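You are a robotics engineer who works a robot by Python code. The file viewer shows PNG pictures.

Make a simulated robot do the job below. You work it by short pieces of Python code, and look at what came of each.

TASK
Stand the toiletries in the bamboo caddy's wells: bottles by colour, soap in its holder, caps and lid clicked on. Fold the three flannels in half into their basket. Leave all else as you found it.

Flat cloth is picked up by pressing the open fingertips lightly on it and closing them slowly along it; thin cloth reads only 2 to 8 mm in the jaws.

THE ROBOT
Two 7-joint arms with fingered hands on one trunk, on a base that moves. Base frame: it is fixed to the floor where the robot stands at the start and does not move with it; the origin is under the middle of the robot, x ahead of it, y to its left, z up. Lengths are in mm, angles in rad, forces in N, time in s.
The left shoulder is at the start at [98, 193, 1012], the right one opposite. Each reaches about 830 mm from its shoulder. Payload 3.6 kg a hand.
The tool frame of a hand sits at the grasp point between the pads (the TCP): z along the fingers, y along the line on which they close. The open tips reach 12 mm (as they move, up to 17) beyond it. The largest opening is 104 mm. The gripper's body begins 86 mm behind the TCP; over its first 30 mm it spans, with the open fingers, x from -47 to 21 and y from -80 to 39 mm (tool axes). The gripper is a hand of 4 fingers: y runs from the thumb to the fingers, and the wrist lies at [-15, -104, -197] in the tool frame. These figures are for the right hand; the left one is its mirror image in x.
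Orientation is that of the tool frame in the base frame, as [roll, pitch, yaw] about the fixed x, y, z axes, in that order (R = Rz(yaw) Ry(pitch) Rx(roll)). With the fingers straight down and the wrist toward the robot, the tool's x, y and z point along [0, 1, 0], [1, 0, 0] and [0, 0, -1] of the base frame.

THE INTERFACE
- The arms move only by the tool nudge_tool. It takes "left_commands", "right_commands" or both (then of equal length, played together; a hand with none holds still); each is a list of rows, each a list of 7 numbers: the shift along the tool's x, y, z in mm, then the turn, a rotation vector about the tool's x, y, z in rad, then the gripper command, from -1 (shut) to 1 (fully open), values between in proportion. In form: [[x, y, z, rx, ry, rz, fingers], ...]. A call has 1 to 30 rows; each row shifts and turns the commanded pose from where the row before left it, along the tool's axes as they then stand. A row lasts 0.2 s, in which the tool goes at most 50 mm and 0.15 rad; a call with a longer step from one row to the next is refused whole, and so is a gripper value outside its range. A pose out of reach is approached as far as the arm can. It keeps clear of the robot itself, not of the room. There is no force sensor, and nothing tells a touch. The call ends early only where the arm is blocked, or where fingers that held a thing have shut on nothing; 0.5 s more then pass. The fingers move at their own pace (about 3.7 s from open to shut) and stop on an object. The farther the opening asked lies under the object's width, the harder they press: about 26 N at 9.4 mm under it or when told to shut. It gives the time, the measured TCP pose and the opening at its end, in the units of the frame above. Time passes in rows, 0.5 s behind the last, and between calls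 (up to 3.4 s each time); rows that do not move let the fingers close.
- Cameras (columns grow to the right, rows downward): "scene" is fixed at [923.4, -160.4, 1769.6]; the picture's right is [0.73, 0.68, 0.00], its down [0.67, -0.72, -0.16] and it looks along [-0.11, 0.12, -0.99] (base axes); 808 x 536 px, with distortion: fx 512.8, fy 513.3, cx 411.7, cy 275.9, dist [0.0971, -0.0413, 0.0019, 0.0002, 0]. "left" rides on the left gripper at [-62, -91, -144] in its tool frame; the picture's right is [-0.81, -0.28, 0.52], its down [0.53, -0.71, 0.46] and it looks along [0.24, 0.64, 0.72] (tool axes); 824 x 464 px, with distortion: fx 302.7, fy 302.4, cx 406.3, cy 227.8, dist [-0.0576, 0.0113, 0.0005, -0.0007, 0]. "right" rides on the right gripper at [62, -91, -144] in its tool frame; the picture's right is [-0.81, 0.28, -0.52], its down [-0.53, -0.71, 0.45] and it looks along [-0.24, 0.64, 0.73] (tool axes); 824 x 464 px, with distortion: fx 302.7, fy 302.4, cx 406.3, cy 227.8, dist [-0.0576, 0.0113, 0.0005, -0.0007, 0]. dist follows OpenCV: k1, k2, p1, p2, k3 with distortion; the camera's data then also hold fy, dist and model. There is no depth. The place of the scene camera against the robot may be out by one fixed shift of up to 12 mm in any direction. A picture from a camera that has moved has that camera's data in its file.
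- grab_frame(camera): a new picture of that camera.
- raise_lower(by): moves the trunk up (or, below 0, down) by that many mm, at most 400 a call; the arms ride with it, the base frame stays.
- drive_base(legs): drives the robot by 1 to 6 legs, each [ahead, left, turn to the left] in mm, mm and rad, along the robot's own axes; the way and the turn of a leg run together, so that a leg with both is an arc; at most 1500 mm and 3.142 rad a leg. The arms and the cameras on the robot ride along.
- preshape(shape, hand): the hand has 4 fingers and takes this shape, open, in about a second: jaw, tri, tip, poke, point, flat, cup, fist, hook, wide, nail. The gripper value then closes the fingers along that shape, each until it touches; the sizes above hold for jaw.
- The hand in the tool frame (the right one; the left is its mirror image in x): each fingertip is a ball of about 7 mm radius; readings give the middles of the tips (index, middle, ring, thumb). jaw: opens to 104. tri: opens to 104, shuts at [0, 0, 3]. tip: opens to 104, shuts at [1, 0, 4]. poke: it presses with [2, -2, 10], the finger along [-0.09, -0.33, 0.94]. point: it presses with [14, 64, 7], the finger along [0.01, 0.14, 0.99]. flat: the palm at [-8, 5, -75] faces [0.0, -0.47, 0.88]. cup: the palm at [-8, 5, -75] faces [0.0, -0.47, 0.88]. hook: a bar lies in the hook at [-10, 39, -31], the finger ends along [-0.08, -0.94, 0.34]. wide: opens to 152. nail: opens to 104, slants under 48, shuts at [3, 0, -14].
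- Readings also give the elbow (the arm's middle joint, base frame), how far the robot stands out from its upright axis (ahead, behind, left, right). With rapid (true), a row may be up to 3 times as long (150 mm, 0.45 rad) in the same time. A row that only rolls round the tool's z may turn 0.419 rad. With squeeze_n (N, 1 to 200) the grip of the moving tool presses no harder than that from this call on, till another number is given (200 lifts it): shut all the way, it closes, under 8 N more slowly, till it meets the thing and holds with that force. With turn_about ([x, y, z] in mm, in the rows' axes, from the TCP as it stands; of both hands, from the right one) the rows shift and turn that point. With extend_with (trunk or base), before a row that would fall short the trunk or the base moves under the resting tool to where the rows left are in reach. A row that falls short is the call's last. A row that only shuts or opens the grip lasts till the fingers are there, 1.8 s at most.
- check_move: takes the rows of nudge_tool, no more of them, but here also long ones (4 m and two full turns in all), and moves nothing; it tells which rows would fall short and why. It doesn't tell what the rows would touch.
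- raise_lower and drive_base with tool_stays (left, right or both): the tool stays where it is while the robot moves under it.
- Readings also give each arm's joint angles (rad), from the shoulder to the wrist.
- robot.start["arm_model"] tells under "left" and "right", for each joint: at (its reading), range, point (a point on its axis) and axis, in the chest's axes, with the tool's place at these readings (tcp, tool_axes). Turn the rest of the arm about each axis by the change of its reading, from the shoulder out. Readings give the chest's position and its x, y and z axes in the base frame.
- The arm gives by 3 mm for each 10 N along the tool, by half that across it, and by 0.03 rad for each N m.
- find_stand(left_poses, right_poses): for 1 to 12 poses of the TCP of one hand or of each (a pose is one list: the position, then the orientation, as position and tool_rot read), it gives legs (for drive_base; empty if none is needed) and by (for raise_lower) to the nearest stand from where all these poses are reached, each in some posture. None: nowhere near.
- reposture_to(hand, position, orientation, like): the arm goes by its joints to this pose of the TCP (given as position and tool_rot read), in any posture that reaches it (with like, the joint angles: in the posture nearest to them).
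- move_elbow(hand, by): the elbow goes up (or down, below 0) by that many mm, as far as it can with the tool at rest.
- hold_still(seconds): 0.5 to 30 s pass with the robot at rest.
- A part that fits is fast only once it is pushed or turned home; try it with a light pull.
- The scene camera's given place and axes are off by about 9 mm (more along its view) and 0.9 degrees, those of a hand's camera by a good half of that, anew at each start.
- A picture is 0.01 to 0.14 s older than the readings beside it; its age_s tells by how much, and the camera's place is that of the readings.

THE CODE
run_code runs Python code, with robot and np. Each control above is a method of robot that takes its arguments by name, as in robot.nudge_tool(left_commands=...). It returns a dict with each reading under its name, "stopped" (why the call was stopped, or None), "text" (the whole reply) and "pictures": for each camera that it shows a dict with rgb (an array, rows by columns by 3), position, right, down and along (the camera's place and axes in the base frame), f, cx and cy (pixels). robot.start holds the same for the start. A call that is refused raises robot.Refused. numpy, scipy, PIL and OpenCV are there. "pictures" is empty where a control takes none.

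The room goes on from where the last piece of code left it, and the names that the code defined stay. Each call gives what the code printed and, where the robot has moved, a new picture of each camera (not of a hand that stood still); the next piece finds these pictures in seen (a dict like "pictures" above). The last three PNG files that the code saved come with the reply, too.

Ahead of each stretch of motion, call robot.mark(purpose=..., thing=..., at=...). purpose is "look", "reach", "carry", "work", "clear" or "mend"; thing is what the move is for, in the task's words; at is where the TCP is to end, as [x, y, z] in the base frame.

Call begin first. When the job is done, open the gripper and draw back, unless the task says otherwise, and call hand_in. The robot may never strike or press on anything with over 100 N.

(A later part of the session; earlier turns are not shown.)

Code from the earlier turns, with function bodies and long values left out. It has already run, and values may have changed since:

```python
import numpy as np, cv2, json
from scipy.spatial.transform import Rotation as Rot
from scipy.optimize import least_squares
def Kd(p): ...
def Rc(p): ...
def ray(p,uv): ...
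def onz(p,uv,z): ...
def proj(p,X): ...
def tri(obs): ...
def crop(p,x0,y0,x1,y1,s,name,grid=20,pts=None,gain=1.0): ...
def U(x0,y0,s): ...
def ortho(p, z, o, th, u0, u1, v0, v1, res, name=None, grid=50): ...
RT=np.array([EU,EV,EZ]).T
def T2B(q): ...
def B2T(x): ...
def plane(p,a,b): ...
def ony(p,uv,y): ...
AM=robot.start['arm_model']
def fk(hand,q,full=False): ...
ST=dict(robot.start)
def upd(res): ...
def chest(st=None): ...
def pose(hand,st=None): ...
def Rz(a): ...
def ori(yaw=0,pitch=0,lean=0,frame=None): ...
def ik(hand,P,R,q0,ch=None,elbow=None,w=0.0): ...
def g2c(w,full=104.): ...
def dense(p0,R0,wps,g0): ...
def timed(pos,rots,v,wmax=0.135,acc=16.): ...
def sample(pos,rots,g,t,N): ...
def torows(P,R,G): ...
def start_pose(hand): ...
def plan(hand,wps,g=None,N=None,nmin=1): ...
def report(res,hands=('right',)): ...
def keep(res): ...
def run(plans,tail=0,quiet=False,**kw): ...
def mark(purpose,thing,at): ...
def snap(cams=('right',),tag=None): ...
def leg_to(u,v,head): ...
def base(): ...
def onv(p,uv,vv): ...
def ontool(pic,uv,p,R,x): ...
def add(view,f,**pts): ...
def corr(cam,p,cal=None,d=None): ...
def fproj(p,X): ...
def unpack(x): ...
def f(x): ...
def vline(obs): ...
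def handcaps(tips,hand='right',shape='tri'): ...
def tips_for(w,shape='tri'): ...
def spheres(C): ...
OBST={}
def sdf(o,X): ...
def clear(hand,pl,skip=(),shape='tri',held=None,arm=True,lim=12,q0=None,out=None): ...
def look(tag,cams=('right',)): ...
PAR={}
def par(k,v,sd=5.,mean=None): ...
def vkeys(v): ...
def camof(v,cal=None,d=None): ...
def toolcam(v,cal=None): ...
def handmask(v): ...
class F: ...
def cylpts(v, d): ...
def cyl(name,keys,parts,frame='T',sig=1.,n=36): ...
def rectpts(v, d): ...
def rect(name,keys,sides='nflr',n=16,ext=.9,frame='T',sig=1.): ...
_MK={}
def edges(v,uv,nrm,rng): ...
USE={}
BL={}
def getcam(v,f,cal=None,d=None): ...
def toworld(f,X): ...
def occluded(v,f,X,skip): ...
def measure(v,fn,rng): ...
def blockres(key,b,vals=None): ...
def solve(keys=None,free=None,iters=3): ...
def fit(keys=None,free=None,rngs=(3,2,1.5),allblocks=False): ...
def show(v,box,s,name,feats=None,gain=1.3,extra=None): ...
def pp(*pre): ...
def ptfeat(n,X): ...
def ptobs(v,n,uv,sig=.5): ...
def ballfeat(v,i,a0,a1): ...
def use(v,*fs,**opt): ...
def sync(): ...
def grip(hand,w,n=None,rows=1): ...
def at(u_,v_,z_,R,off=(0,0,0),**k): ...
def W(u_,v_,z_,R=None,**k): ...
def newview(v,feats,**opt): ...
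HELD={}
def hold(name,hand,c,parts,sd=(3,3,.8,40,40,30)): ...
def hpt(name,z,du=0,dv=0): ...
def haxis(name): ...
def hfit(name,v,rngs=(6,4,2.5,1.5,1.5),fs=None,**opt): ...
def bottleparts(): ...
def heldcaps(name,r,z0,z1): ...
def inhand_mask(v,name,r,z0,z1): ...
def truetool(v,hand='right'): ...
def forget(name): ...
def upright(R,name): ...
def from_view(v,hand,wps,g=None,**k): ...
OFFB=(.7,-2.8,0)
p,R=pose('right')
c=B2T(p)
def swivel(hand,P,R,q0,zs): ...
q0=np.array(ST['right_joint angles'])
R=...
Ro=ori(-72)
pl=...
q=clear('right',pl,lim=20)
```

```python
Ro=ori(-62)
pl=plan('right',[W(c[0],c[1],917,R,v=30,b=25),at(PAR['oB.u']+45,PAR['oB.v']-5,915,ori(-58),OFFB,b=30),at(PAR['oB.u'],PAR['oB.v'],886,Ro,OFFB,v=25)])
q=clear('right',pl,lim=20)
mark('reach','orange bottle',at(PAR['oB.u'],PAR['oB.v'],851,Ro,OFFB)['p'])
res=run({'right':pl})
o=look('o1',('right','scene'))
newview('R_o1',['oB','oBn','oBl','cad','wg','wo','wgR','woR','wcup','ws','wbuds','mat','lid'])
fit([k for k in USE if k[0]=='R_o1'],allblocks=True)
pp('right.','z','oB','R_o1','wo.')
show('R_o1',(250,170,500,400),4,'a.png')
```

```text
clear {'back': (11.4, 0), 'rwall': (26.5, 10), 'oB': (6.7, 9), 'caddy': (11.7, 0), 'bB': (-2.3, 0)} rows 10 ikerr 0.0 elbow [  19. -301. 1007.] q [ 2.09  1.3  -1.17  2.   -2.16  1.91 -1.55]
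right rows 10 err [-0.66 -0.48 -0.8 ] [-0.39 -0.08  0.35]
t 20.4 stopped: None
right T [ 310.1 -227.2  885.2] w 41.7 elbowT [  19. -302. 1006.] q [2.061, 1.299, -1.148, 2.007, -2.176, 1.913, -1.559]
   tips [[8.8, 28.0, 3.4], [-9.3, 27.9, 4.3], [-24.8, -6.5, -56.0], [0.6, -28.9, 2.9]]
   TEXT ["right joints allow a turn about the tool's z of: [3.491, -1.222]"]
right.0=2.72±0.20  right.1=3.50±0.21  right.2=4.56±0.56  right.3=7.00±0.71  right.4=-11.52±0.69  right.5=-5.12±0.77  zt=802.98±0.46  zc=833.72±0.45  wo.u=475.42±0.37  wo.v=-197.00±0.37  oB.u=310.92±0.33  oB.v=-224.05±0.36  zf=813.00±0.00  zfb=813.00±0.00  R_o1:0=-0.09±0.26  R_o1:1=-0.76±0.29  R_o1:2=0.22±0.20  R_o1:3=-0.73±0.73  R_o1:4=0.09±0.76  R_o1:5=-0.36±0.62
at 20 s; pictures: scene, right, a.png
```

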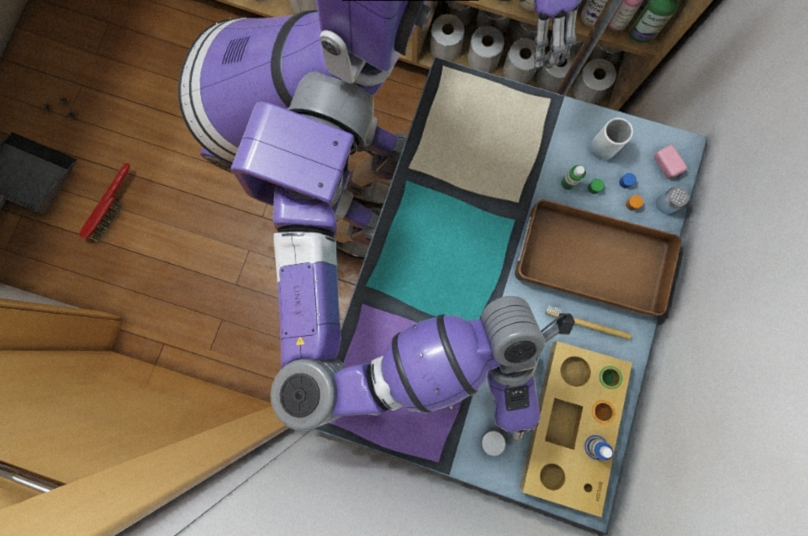

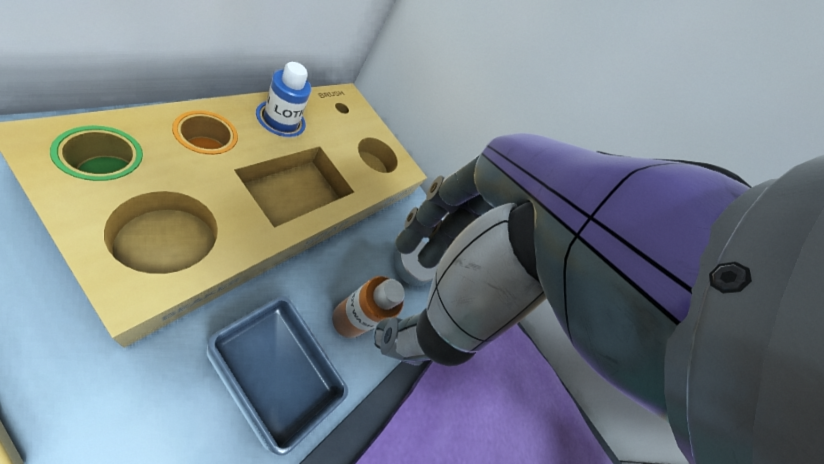

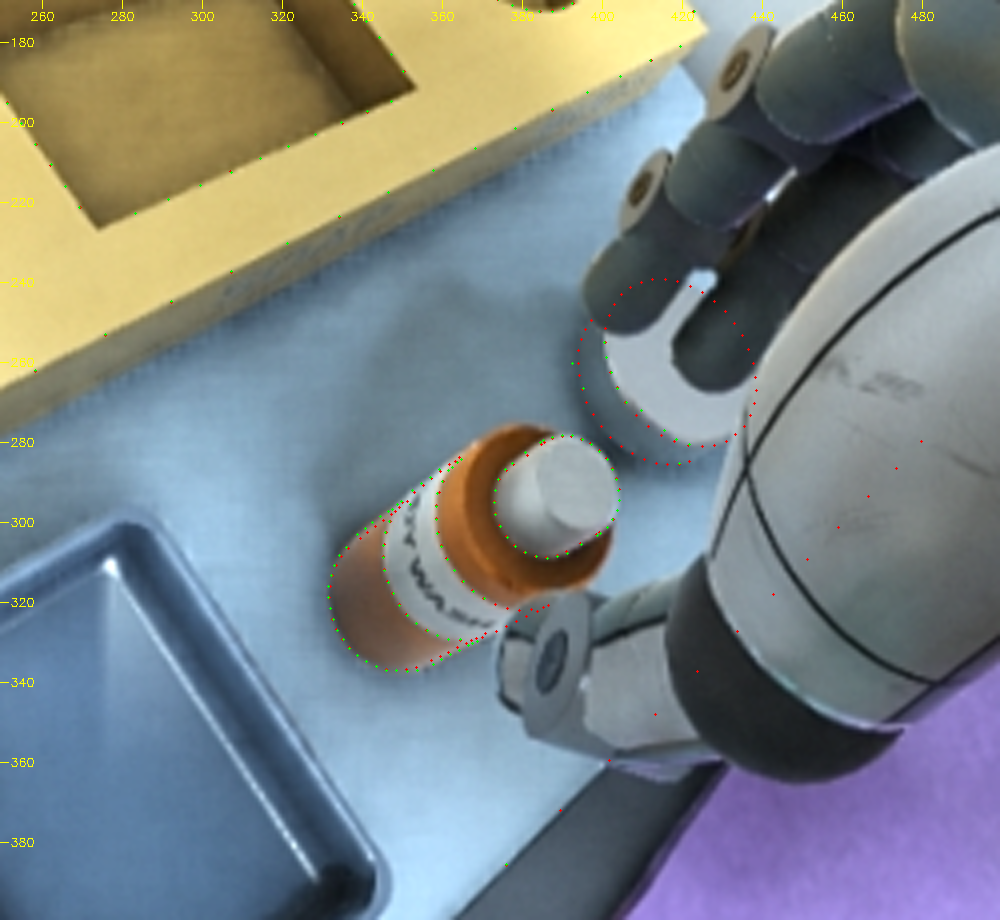

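```python
def floorz(): return PAR['zc']-21.3
def pick_bottle(n,v,R,tag):
    u_,v_=PAR[n+'.u'],PAR[n+'.v'];zg=PAR['zt']+46.5
    pl=from_view(v,'right',[at(u_,v_,zg+20,R,OFFB,v=20,b=5),at(u_,v_,zg,R,OFFB,v=14)])
    clear('right',pl,skip=(n,),arm=False)
    run({'right':pl});grip('right',0,15)
    look(tag);vv='R_'+tag
    OBST.pop(n);newview(vv,['cad','wg','wo','wgR','woR','wcup','ws','mat'])
    hold(n,'right',[u_,v_,zg-3.5],bottleparts());hfit(n,vv)
    print('bottom',hpt(n,PAR['zt']),'axis',haxis(n)*1000)
    show(vv,(330,210,480,360),6,'a.png')
pick_bottle('oB','R_o1',Ro,'o2')
```

```text
clear {'holder': (9.8, 3)} rows 3
right rows 3 err [ 0.94 -0.55  0.02] [ 0.27 -0.31 -0.17]
t 21.4 stopped: None
right T [ 312.6 -227.4  849.5] w 41.7 elbowT [  14. -303.  997.] q [1.984, 1.312, -1.178, 2.014, -2.21, 1.831, -1.499]
   tips [[8.8, 28.0, 3.4], [-9.3, 27.9, 4.3], [-24.8, -6.5, -56.0], [0.6, -28.9, 2.9]]
   TEXT ["right joints allow a turn about the tool's z of: [4.712, -1.222]"]
t 23.1 stopped: None
right T [ 312.6 -227.2  849.7] w 21.2 elbowT [  14. -303.  997.] q [1.984, 1.312, -1.178, 2.016, -2.21, 1.831, -1.499]
   tips [[9.7, 15.6, 4.9], [-9.7, 16.0, 3.1], [-25.2, -6.9, -60.9], [0.5, -20.6, 3.1]]
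   TEXT ["right joints allow a turn about the tool's z of: [4.712, -1.222]"]
h_oB.x=1.07±0.07  h_oB.y=-0.54±0.46  h_oB.z=0.30±0.73  h_oB.a=-8.60±4.69  h_oB.b=18.46±3.34  h_oB.c=-0.20±30.00
bottom [-0.49 -2.52 46.41] axis [  27.33   -0.58 -999.63]
at 23 s; pictures: scene, right, a.png
```

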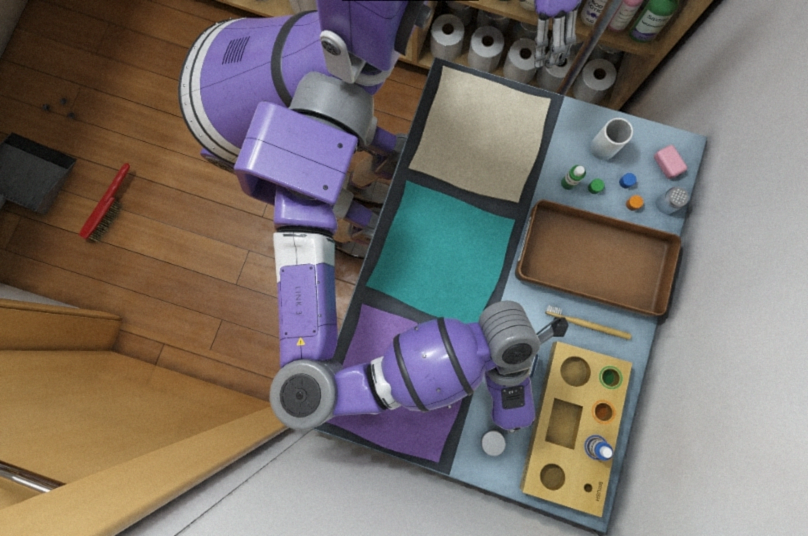

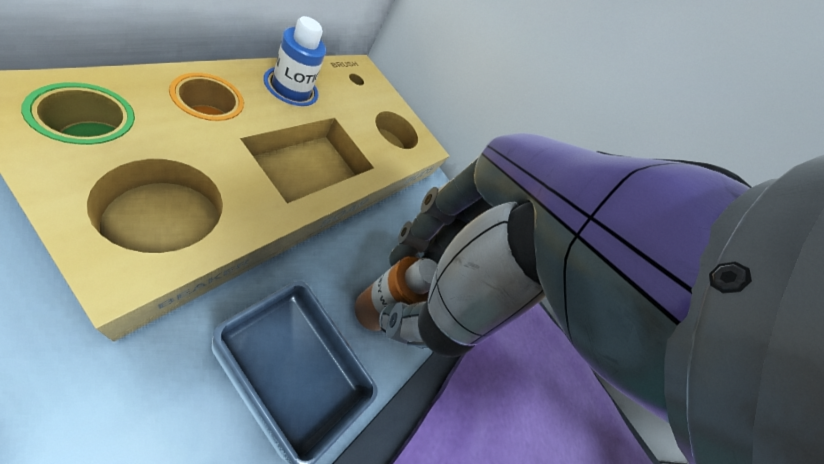

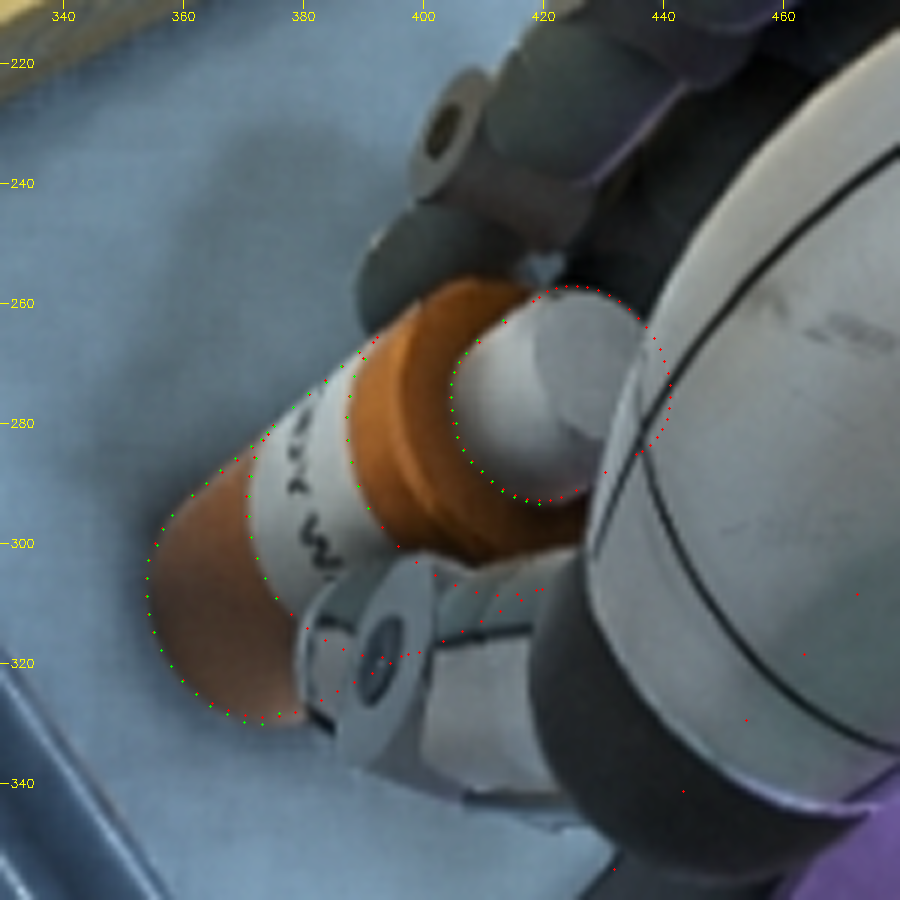

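```python
CADF=['cad','wg','wo','wb','wgR','woR','wbR','wcup','ws','wbuds','wbr']
def hover_fit(n,tag,well,r,z0,z1,feats,box=(300,210,480,380),fs=None):
    look(tag);vv='R_'+tag;newview(vv,feats)
    forget(n);hfit(n,vv,rngs=(3,2,1.5),fs=fs)
    inhand_mask(vv,n,r+2,z0-2,z1);mk=_MK[vv]
    fit([k for k in USE if k[0]==vv and not k[1].startswith('h_')],allblocks=False,free=lambda k:k.startswith(vv+':'))
    solve(set(k for k in BL if not k[1].startswith('h_')),iters=2)
    p,R=truetool(vv);bt=B2T(p+R@hpt(n,z0))
    print('told-fit',(pose('right')[0]-p)@RT,'bottom',bt,'axis',(R@haxis(n))@RT*1000,'well',round(PAR[well+'.u'],2),round(PAR[well+'.v'],2),'zc',round(PAR['zc'],2))
    show(vv,box,6,'a.png')
def carry_bottle(n,well,R,name,via=(),zl=905):
    z0=HELD[n]['z0']=PAR['zt'];b=hpt(n,z0);wu,wv=PAR[well+'.u'],PAR[well+'.v'];Ru=upright(R,n)
    p,R0=pose('right');c=B2T(p)
    pl=plan('right',[W(c[0],c[1],zl,R0,v=30,b=30),*via,at(wu-12,wv+5,866,Ru,b,b=20),at(wu,wv,PAR['zc']+12,Ru,b,v=20)],g=0)
    clear('right',(pl[0],pl[1],pl[2]*0+24),held=heldcaps(n,13.3,z0,z0+70),skip=('table',))
    mark('carry',name,at(wu,wv,floorz(),Ru,b)['p'])
    return pl
pl=carry_bottle('oB','wo',ori(-25),'orange bottle')
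run({'right':pl},tail=1)
hover_fit('oB','o3','wo',13.4,HELD['oB']['z0'],HELD['oB']['z0']+70,CADF)
```

```text
clear {'back': (21.8, 10), 'rwall': (24.7, 0), 'caddy': (7.3, 10)} rows 10 ikerr 0.0 elbow [ 109. -248. 1002.] q [ 2.11  0.96 -1.14  1.37 -2.15  1.42 -2.35]
right rows 11 err [ 0.19  0.65 -0.23] [-0.03  0.39  0.14]
t 25.6 stopped: None
right T [ 477.6 -198.1  891.9] w 20.1 elbowT [ 109. -248. 1005.] q [2.133, 0.958, -1.166, 1.36, -2.133, 1.412, -2.356]
   tips [[11.0, 14.4, 4.0], [-9.6, 16.2, 4.2], [-24.8, -4.0, -65.2], [0.5, -20.6, 3.1]]
   TEXT ["right joints allow a turn about the tool's z of: [1.396, -0.524]"]
h_oB.x=1.67±0.07  h_oB.y=-0.57±0.45  h_oB.z=0.42±0.71  h_oB.a=1.12±4.33  h_oB.b=10.64±3.08  h_oB.c=-0.08±30.00
told-fit [-0.04 -0.43  0.13] bottom [ 475.82 -195.03  845.5 ] axis [  7.06 -12.99 999.89] well 475.41 -197.03 zc 833.75
at 26 s; pictures: scene, right, a.png
```

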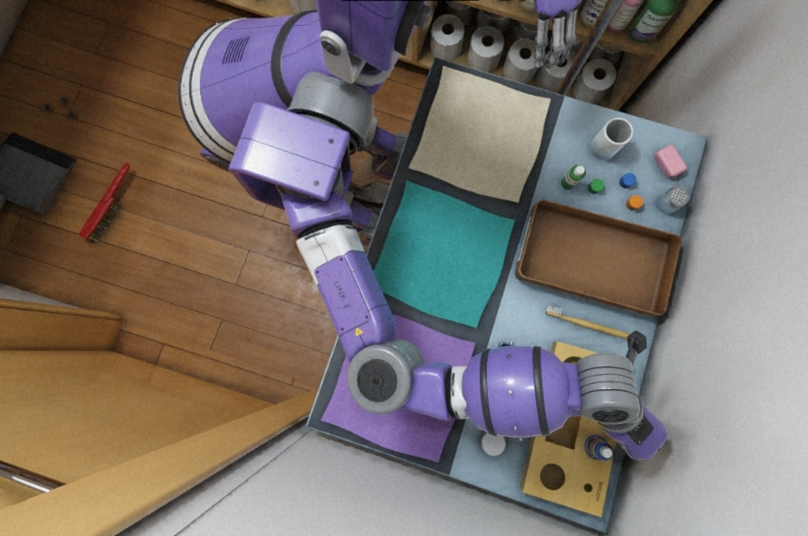

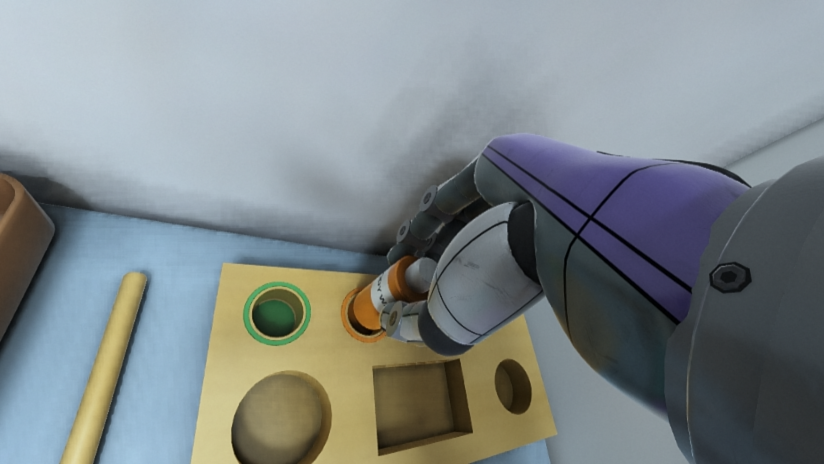

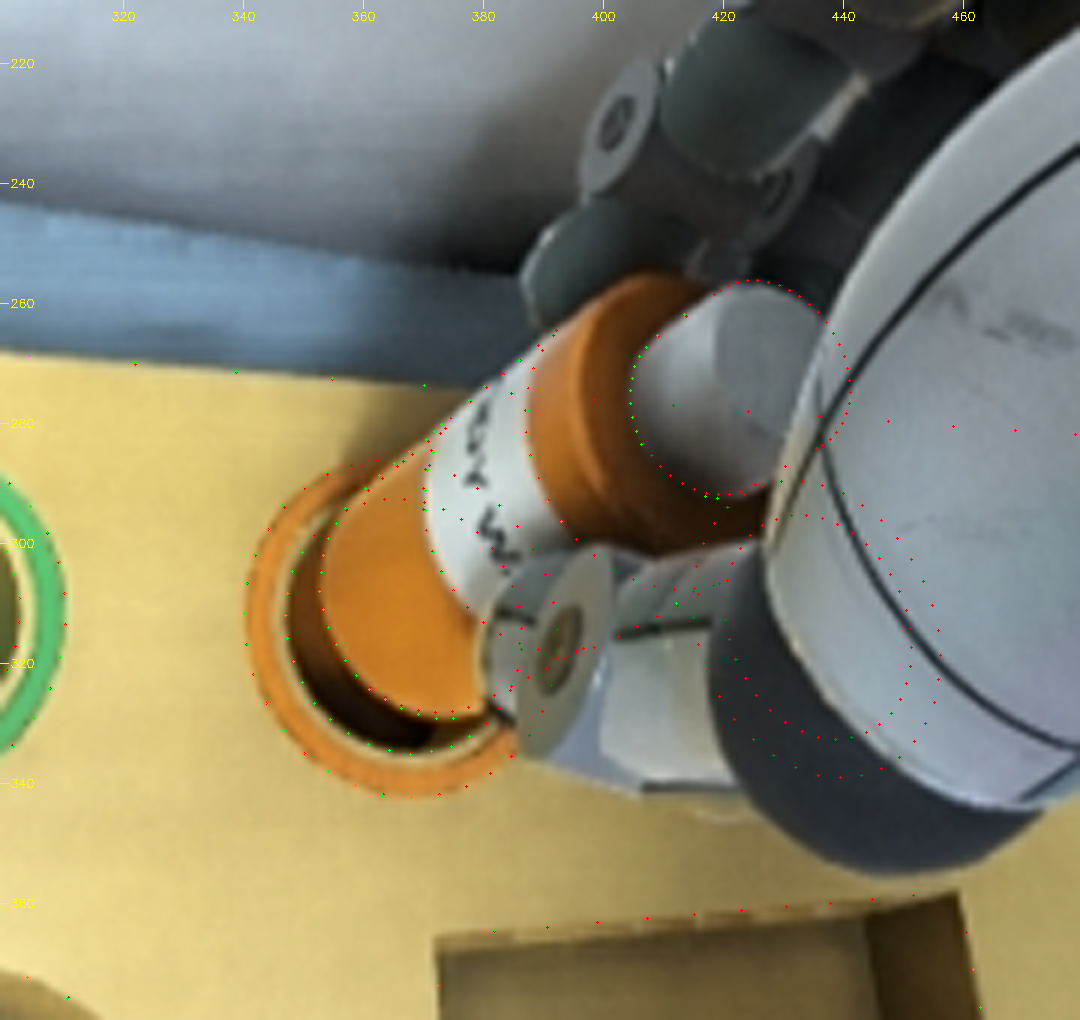

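```python
def lower_in(n,v,well,z0,zend=None,zrim=None):
    p,R=truetool(v);Ru=upright(R,n);b=hpt(n,z0);wu,wv=PAR[well+'.u'],PAR[well+'.v'];zr=zrim or PAR['zc']
    pl=from_view(v,'right',[at(wu,wv,zr+5,Ru,b,v=6,b=2),at(wu,wv,zr-5,Ru,b,v=6),at(wu,wv,zend or floorz()-.3,Ru,b,v=8)],g=0)
    return run({'right':pl})
def seated_fit(n,tag,z0,feats,fs=None,box=(300,210,480,380)):
    look(tag);vv='R_'+tag;newview(vv,feats)
    fit([k for k in USE if k[0]==vv],lambda k:k.startswith(vv+':'))
    forget(n);hfit(n,vv,rngs=(3,2,1.5),fs=fs)
    p,R=truetool(vv);bt=B2T(p+R@hpt(n,z0));print('bottom',bt,'axis',(R@haxis(n))@RT*1000,'floor',floorz())
    show(vv,box,5,'a.png');return bt
lower_in('oB','R_o3','wo',HELD['oB']['z0'])
bt=seated_fit('oB','o4',HELD['oB']['z0'],['cad','wg','wgR','wcup','ws','wbuds'],HELD['oB']['fs'][1:])
```

```text
right rows 5 err [ 0.18 -1.11  0.54] [-0.04 -0.25  0.  ]
t 26.9 stopped: None
right T [ 477.1 -200.2  859. ] w 20.2 elbowT [ 102. -252.  991.] q [2.063, 0.984, -1.182, 1.401, -2.169, 1.342, -2.313]
   tips [[11.0, 14.4, 4.0], [-9.6, 16.2, 4.2], [-24.8, -4.0, -65.2], [0.5, -20.6, 3.1]]
   TEXT ["right joints allow a turn about the tool's z of: [1.396, -0.524]"]
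h_oB.x=1.68±0.10  h_oB.y=-0.85±0.48  h_oB.z=0.30±0.75  h_oB.a=-3.97±8.61  h_oB.b=4.11±6.64  h_oB.c=0.04±30.00
bottom [ 476.18 -197.86  812.69] axis [-13.17   0.72 999.91] floor 812.4484511310029
at 27 s; pictures: scene, right, a.png
```

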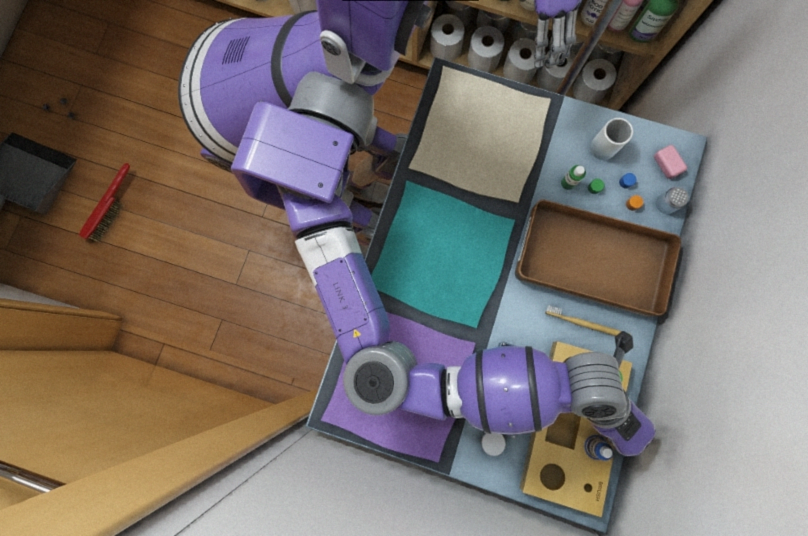

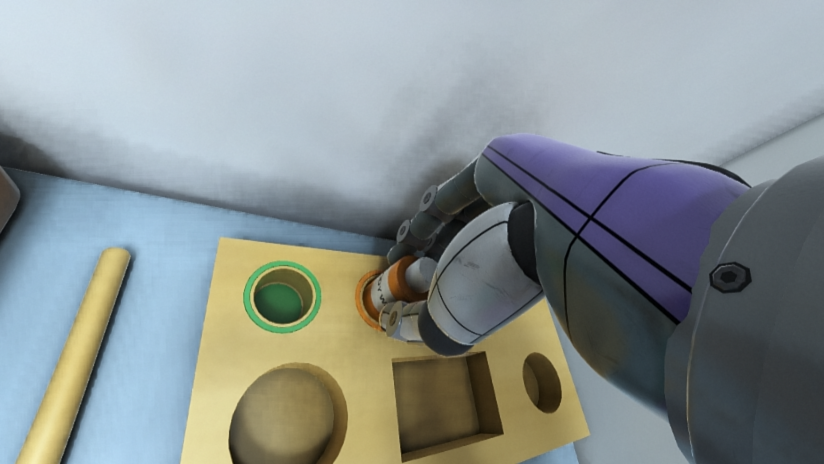

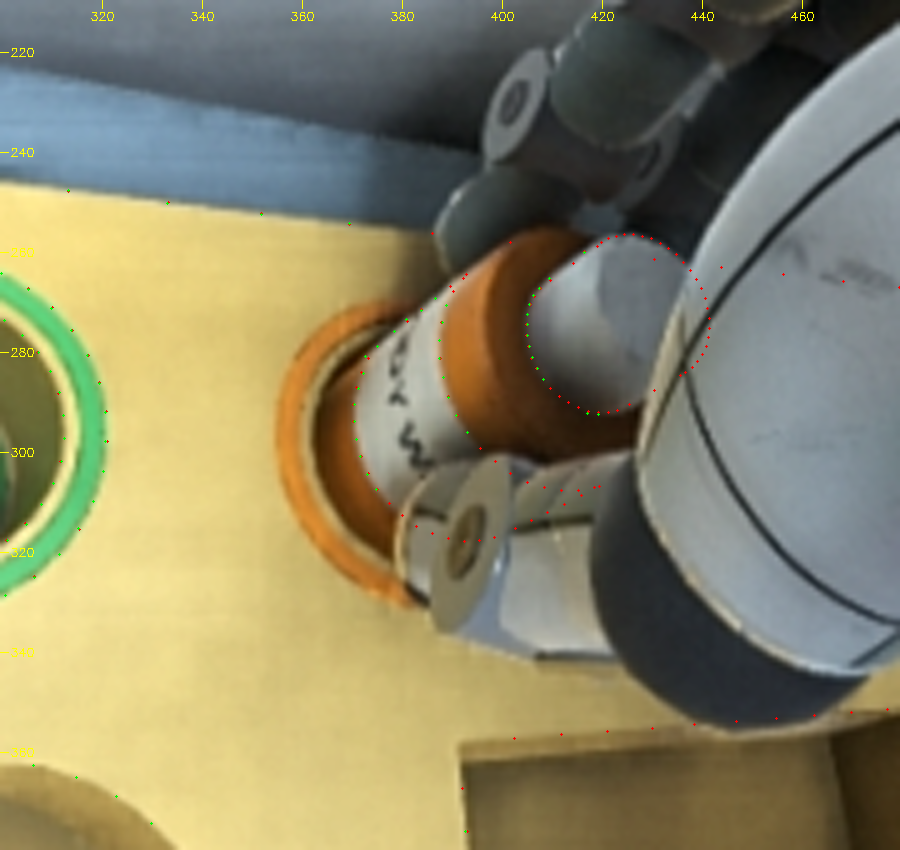

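```python
_sdf0=sdf
def sdf(o,X):
    if o[0]=='sph':
        S_=o[1];return (np.linalg.norm(X[:,None,:]-S_[None,:,:3],axis=2)-S_[None,:,3]).min(1)
    return _sdf0(o,X)
def armobst(hand):
    p,R=pose(hand);S_=spheres(handcaps(ST[hand+'_fingertips'],hand));X=B2T(p+S_[:,:3]@R.T)
    E=np.array(ST[hand+'_elbow'],float);Wp=p+R@np.array([15 if hand=='left' else -15,-104,-197.])
    A=np.array([B2T(E+(Wp-E)*s) for s in(0,.25,.5,.75,1)])
    return ('sph',np.c_[np.r_[X,A],np.r_[S_[:,3],70,60,72,62,55]])
OBST['lefthand']=armobst('left')
_occ0=occluded
def occluded(v,f,X,skip): return _occ0(v,f,X,tuple(skip)+('lefthand','righthand','frame'))
OBST['oB']=('cyl',476,-197.5,14,812,883)
OBST['cup']=('cyl',358,278.4,25,803,878)
mark('clear','orange bottle',T2B([477,-200,917]))
grip('right',42)
p,R=pose('right');c=B2T(p)
Rgn=ori(28)
pl=plan('right',[W(c[0],c[1],920,R,v=30,b=25),W(400,0,930,ori(0),b=80),at(PAR['gB.u'],PAR['gB.v']-15,918,Rgn,OFFB,b=20),at(PAR['gB.u'],PAR['gB.v'],886,Rgn,OFFB,v=25)])
q=clear('right',pl,lim=60)
print(robot.check_move(right_commands=torows(*pl))['text'])
```

```text
t 28.4 stopped: None
right T [ 476.9 -200.3  858.1] w 41.7 elbowT [ 102. -252.  991.] q [2.063, 0.984, -1.183, 1.401, -2.169, 1.342, -2.313]
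   tips [[8.8, 28.2, 3.7], [-9.2, 27.7, 4.1], [-25.2, -6.9, -56.0], [0.1, -28.7, 3.5]]
   TEXT ["right joints allow a turn about the tool's z of: [1.396, -0.524]"]
clear {'back': (17.9, 0), 'table': (42.9, 0), 'gB': (5.9, 14), 'gC': (51.6, 14), 'cup': (35.7, 14), 'basket': (42.9, 14), 'caddy': (12.2, 0), 'bB': (3.1, 0), 'lefthand': (58.4, 14), 'oB': (-0.6, 0)} rows 14 ikerr 0.0 elbow [ 189. -142.  996.] q [ 2.13  0.53 -1.22  2.04 -2.04  1.51 -2.18]
every row is in reach
right fingertips at the last pose, as now bent (base frame): [[924.0, 306.0, 881.0], [939.0, 295.0, 881.0], [930.0, 258.0, 941.0], [897.0, 255.0, 882.0]]
at 28 s; pictures: scene, right
```

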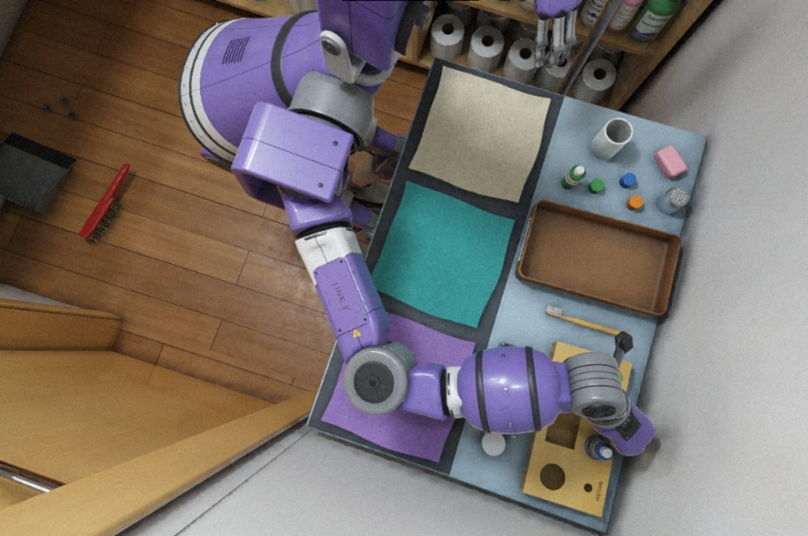

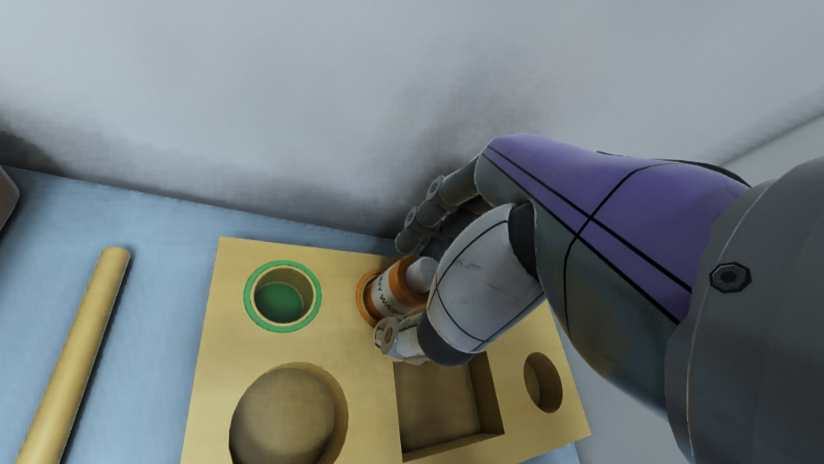

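```python
mark('reach','green bottle',at(PAR['gB.u'],PAR['gB.v'],850,Rgn,OFFB)['p'])
res=run({'right':pl})
o=look('g1',('right','scene'))
newview('R_g1',['gB','gBn','gBl','gC','bC','oC','cup','cupi','mat'])
fit([k for k in USE if k[0]=='R_g1'],free=lambda k:k.startswith('R_g1:'))
def world(): return [k for k in USE if not k[1].startswith('h_')]
def wsolve(): solve(set(k for k in BL if not k[1].startswith('h_')),iters=2)
wsolve()
pp('right.','z','gB','R_g1','gC','bC','oC','cup','cap')
show('R_g1',(200,100,500,400),4,'a.png')
```

```text
right rows 14 err [ 0.79  1.32 -1.1 ] [ 0.01 -0.02 -0.15]
t 31.6 stopped: None
right T [319.7 193.6 884.9] w 42.2 elbowT [ 190. -141.  995.] q [2.129, 0.529, -1.225, 2.04, -2.051, 1.513, -2.182]
   tips [[8.8, 28.2, 3.7], [-9.2, 27.7, 4.1], [-25.2, -6.9, -56.0], [0.1, -28.7, 3.5]]
   TEXT ["right joints allow a turn about the tool's z of: [5.411, -0.524]"]
right.0=2.67±0.19  right.1=3.42±0.20  right.2=4.69±0.49  right.3=6.72±0.64  right.4=-11.25±0.63  right.5=-4.86±0.66  zt=802.89±0.44  zc=833.66±0.43  cap.r=12.17±0.08  cap.z=819.86±0.49  gB.u=316.22±0.41  gB.v=191.36±0.31  bC.u=418.02±0.51  bC.v=225.68±0.38  oC.u=440.82±0.49  oC.v=187.61±0.36  gC.u=365.32±0.46  gC.v=197.38±0.34  cup.u=359.32±0.50  cup.v=277.99±0.39  cup.r=24.83±0.07  cup.z=877.35±0.48  cup.ri=21.61±0.07  cup.rb=24.00±0.00  zf=813.00±0.00  zfb=813.00±0.00  R_g1:0=-0.32±0.28  R_g1:1=0.13±0.30  R_g1:2=0.12±0.24  R_g1:3=-0.20±0.86  R_g1:4=0.23±0.85  R_g1:5=0.07±0.72
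at 32 s; pictures: scene, right, a.png
```

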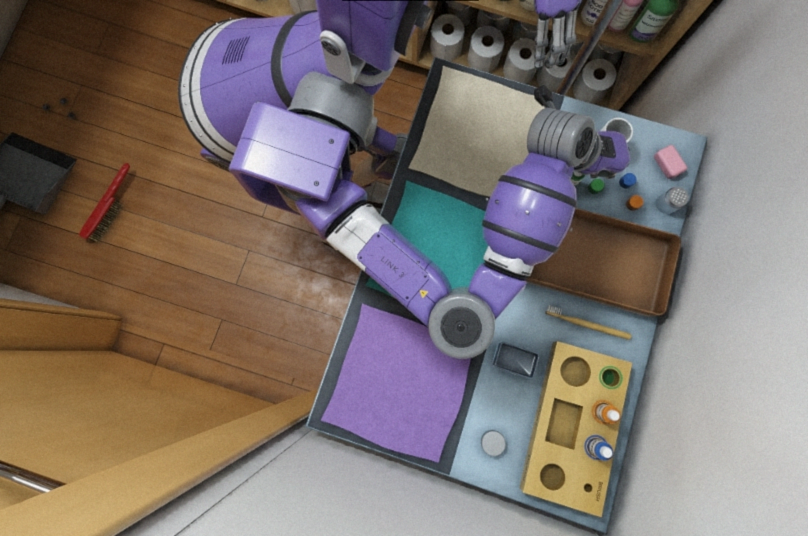

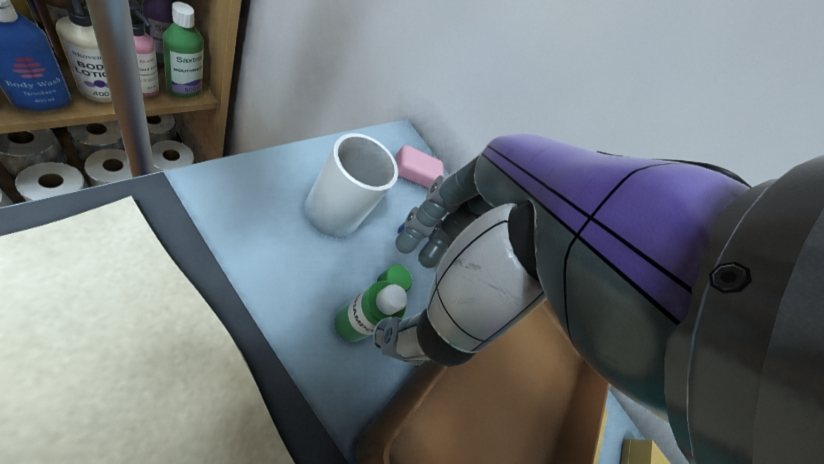

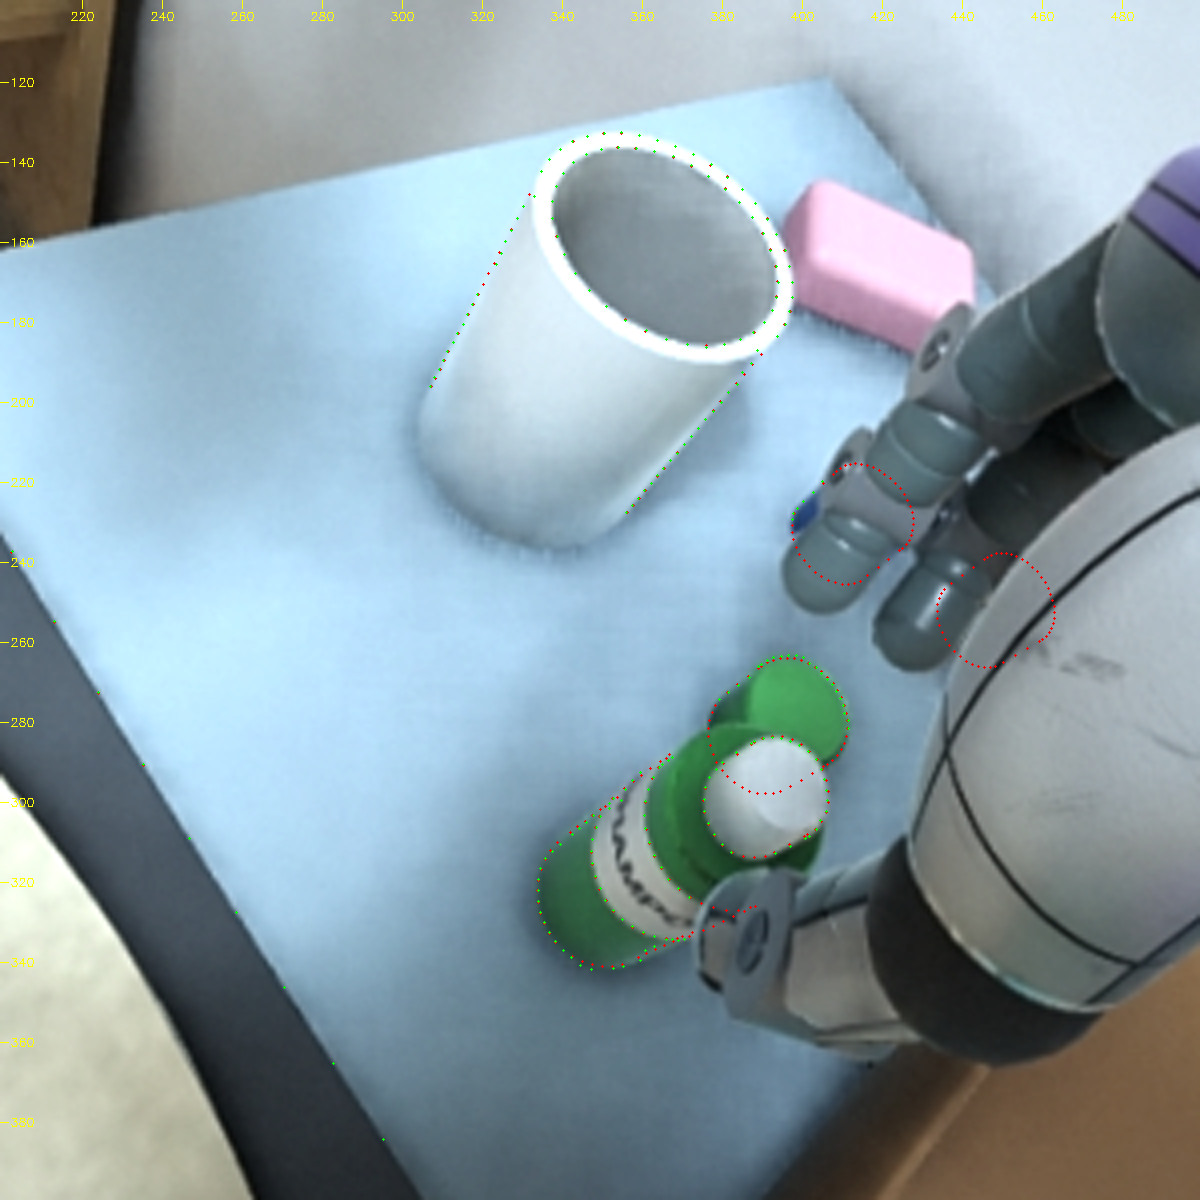

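```python
pick_bottle('gB','R_g1',Rgn,'g2')
assert 17<ST['right_grip_width']<24
pl=carry_bottle('gB','wg',ori(-20),'green bottle',via=[W(385,60,925,ori(8),b=60)],zl=925)
```

```text
clear {} rows 3
right rows 3 err [-0.11  0.39  0.21] [ 0.04 -0.08 -0.15]
t 32.6 stopped: None
right T [318.9 192.4 849.6] w 42.2 elbowT [ 186. -146.  975.] q [2.061, 0.548, -1.271, 2.068, -2.133, 1.466, -2.164]
   tips [[8.8, 28.2, 3.7], [-9.2, 27.7, 4.1], [-25.2, -6.9, -56.0], [0.1, -28.7, 3.5]]
   TEXT ["right joints allow a turn about the tool's z of: [5.585, -0.524]"]
t 34.3 stopped: None
right T [319.  192.3 849.9] w 19.4 elbowT [ 186. -146.  975.] q [2.063, 0.548, -1.271, 2.068, -2.133, 1.466, -2.166]
   tips [[10.5, 13.7, 3.9], [-7.2, 15.3, 2.7], [-25.0, -6.2, -60.5], [0.0, -21.3, 3.4]]
   TEXT ["right joints allow a turn about the tool's z of: [5.585, -0.524]"]
h_gB.x=-0.43±0.46  h_gB.y=-0.18±0.10  h_gB.z=-0.21±0.73  h_gB.a=-24.63±4.09  h_gB.b=9.47±5.60  h_gB.c=0.06±30.00
bottom [-0.27 -4.26 47.2 ] axis [  17.35   21.47 -999.62]
clear {'back': (21.4, 13), 'caddy': (7.3, 13)} rows 13 ikerr 0.0 elbow [ 119. -239. 1002.] q [ 2.13  0.92 -1.18  1.49 -2.16  1.44 -2.28]
at 34 s; pictures: scene, right, a.png
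```

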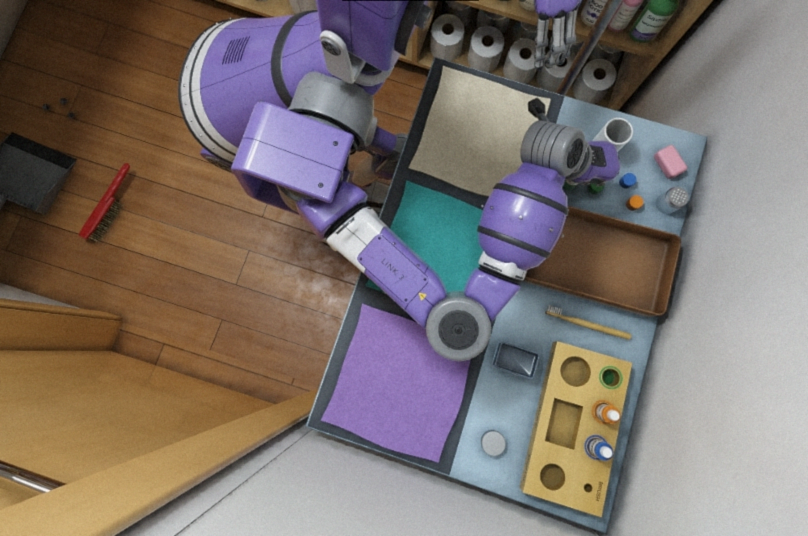

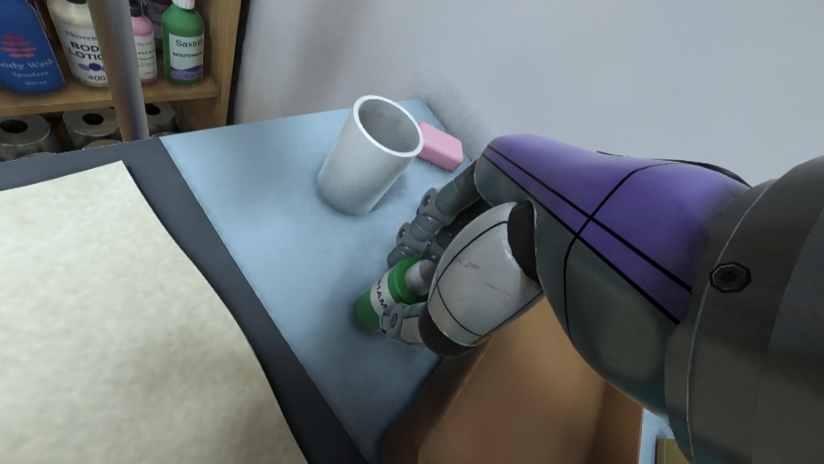

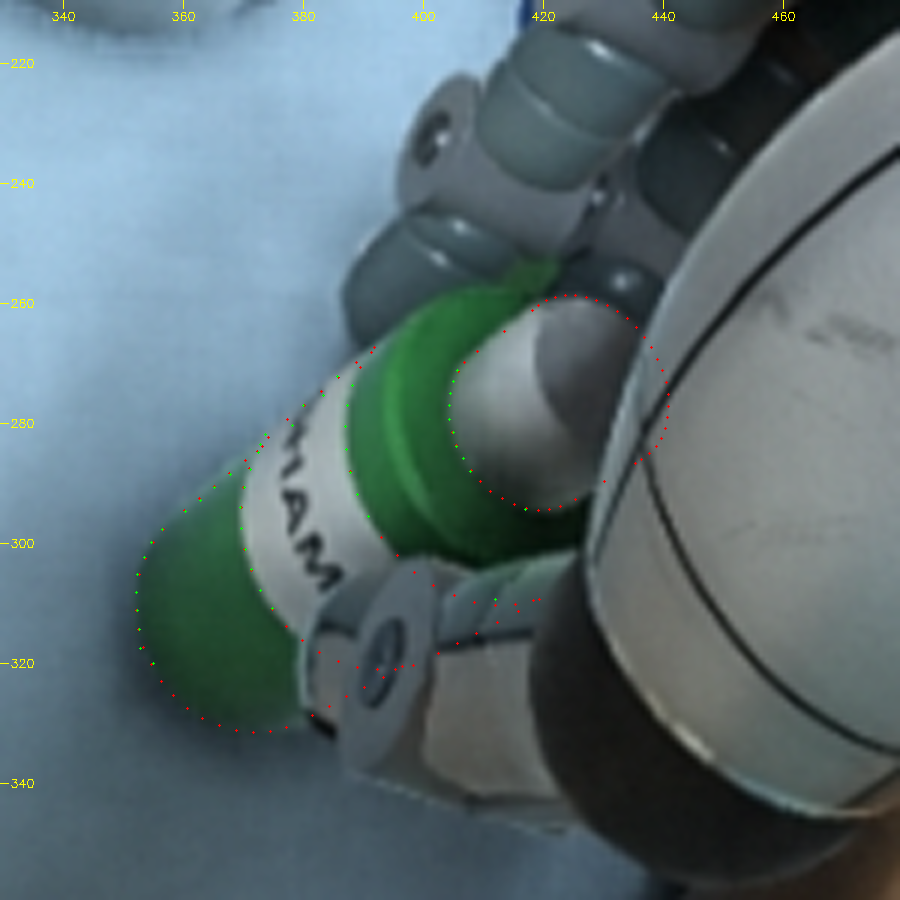

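```python
run({'right':pl},tail=1)
hover_fit('gB','g3','wg',13.4,HELD['gB']['z0'],HELD['gB']['z0']+70,CADF)
```

```text
right rows 14 err [ 1.21  0.08 -0.14] [-0.27  0.15  0.17]
t 37.6 stopped: None
right T [ 477.3 -139.   892.8] w 17.9 elbowT [ 120. -238. 1003.] q [2.135, 0.916, -1.189, 1.484, -2.159, 1.433, -2.281]
   tips [[8.1, 13.0, 4.2], [-8.1, 14.6, 3.1], [-25.1, -3.6, -65.1], [0.6, -20.5, 2.4]]
   TEXT ["right joints allow a turn about the tool's z of: [1.571, -0.524]"]
h_gB.x=-0.60±0.45  h_gB.y=0.10±0.09  h_gB.z=0.44±0.72  h_gB.a=-18.93±3.60  h_gB.b=-10.50±4.25  h_gB.c=0.03±30.00
told-fit [ 0.12 -0.11  0.04] bottom [ 474.99 -137.64  846.15] axis [-15.28  16.08 999.75] well 473.19 -137.39 zc 833.66
at 38 s; pictures: scene, right, a.png
```

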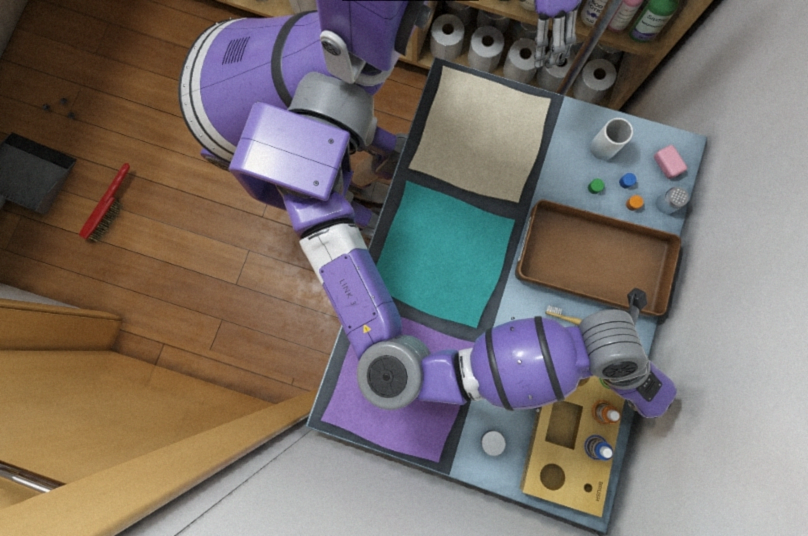

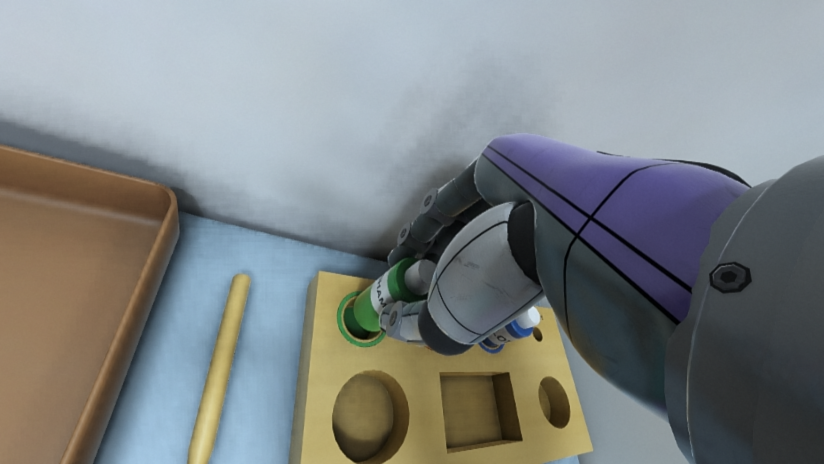

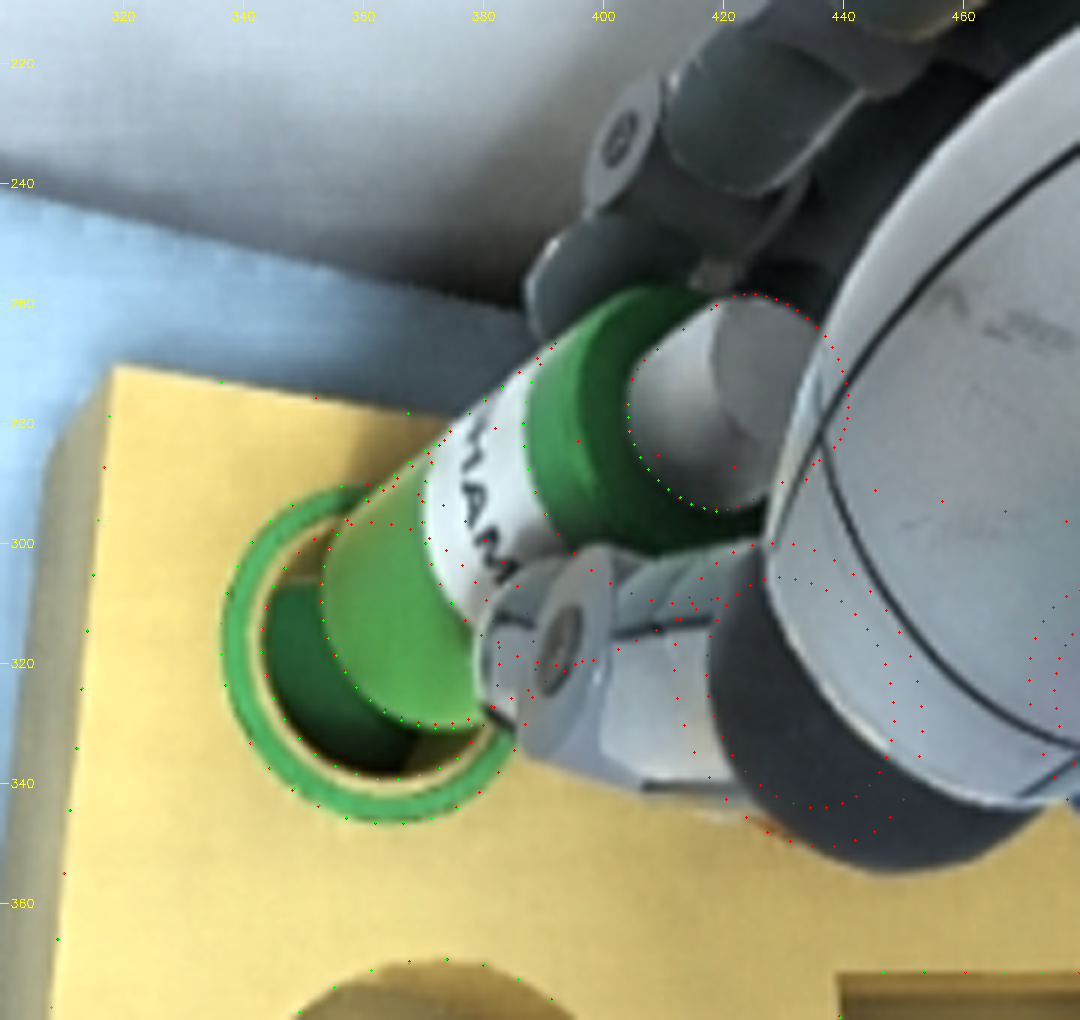

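```python
lower_in('gB','R_g3','wg',HELD['gB']['z0'])
bt=seated_fit('gB','g4',HELD['gB']['z0'],['cad','wcup','ws','wbuds'],HELD['gB']['fs'][1:])
```

```text
right rows 6 err [-0.27  0.3   1.19] [ 0.15 -0.32  0.02]
t 39.0 stopped: None
right T [ 475.8 -139.   859.8] w 17.9 elbowT [ 115. -242.  990.] q [2.072, 0.932, -1.199, 1.497, -2.168, 1.375, -2.255]
   tips [[8.1, 13.0, 4.2], [-8.1, 14.6, 3.1], [-25.1, -3.6, -65.1], [0.6, -20.5, 2.4]]
   TEXT ["right joints allow a turn about the tool's z of: [1.571, -0.524]"]
h_gB.x=-0.21±0.48  h_gB.y=0.14±0.10  h_gB.z=0.06±0.75  h_gB.a=-8.54±7.31  h_gB.b=-19.81±7.98  h_gB.c=-0.01±30.00
bottom [ 474.   -136.91  812.99] axis [-18.63  -2.19 999.82] floor 812.3586551544963
at 39 s; pictures: scene, right, a.png
```

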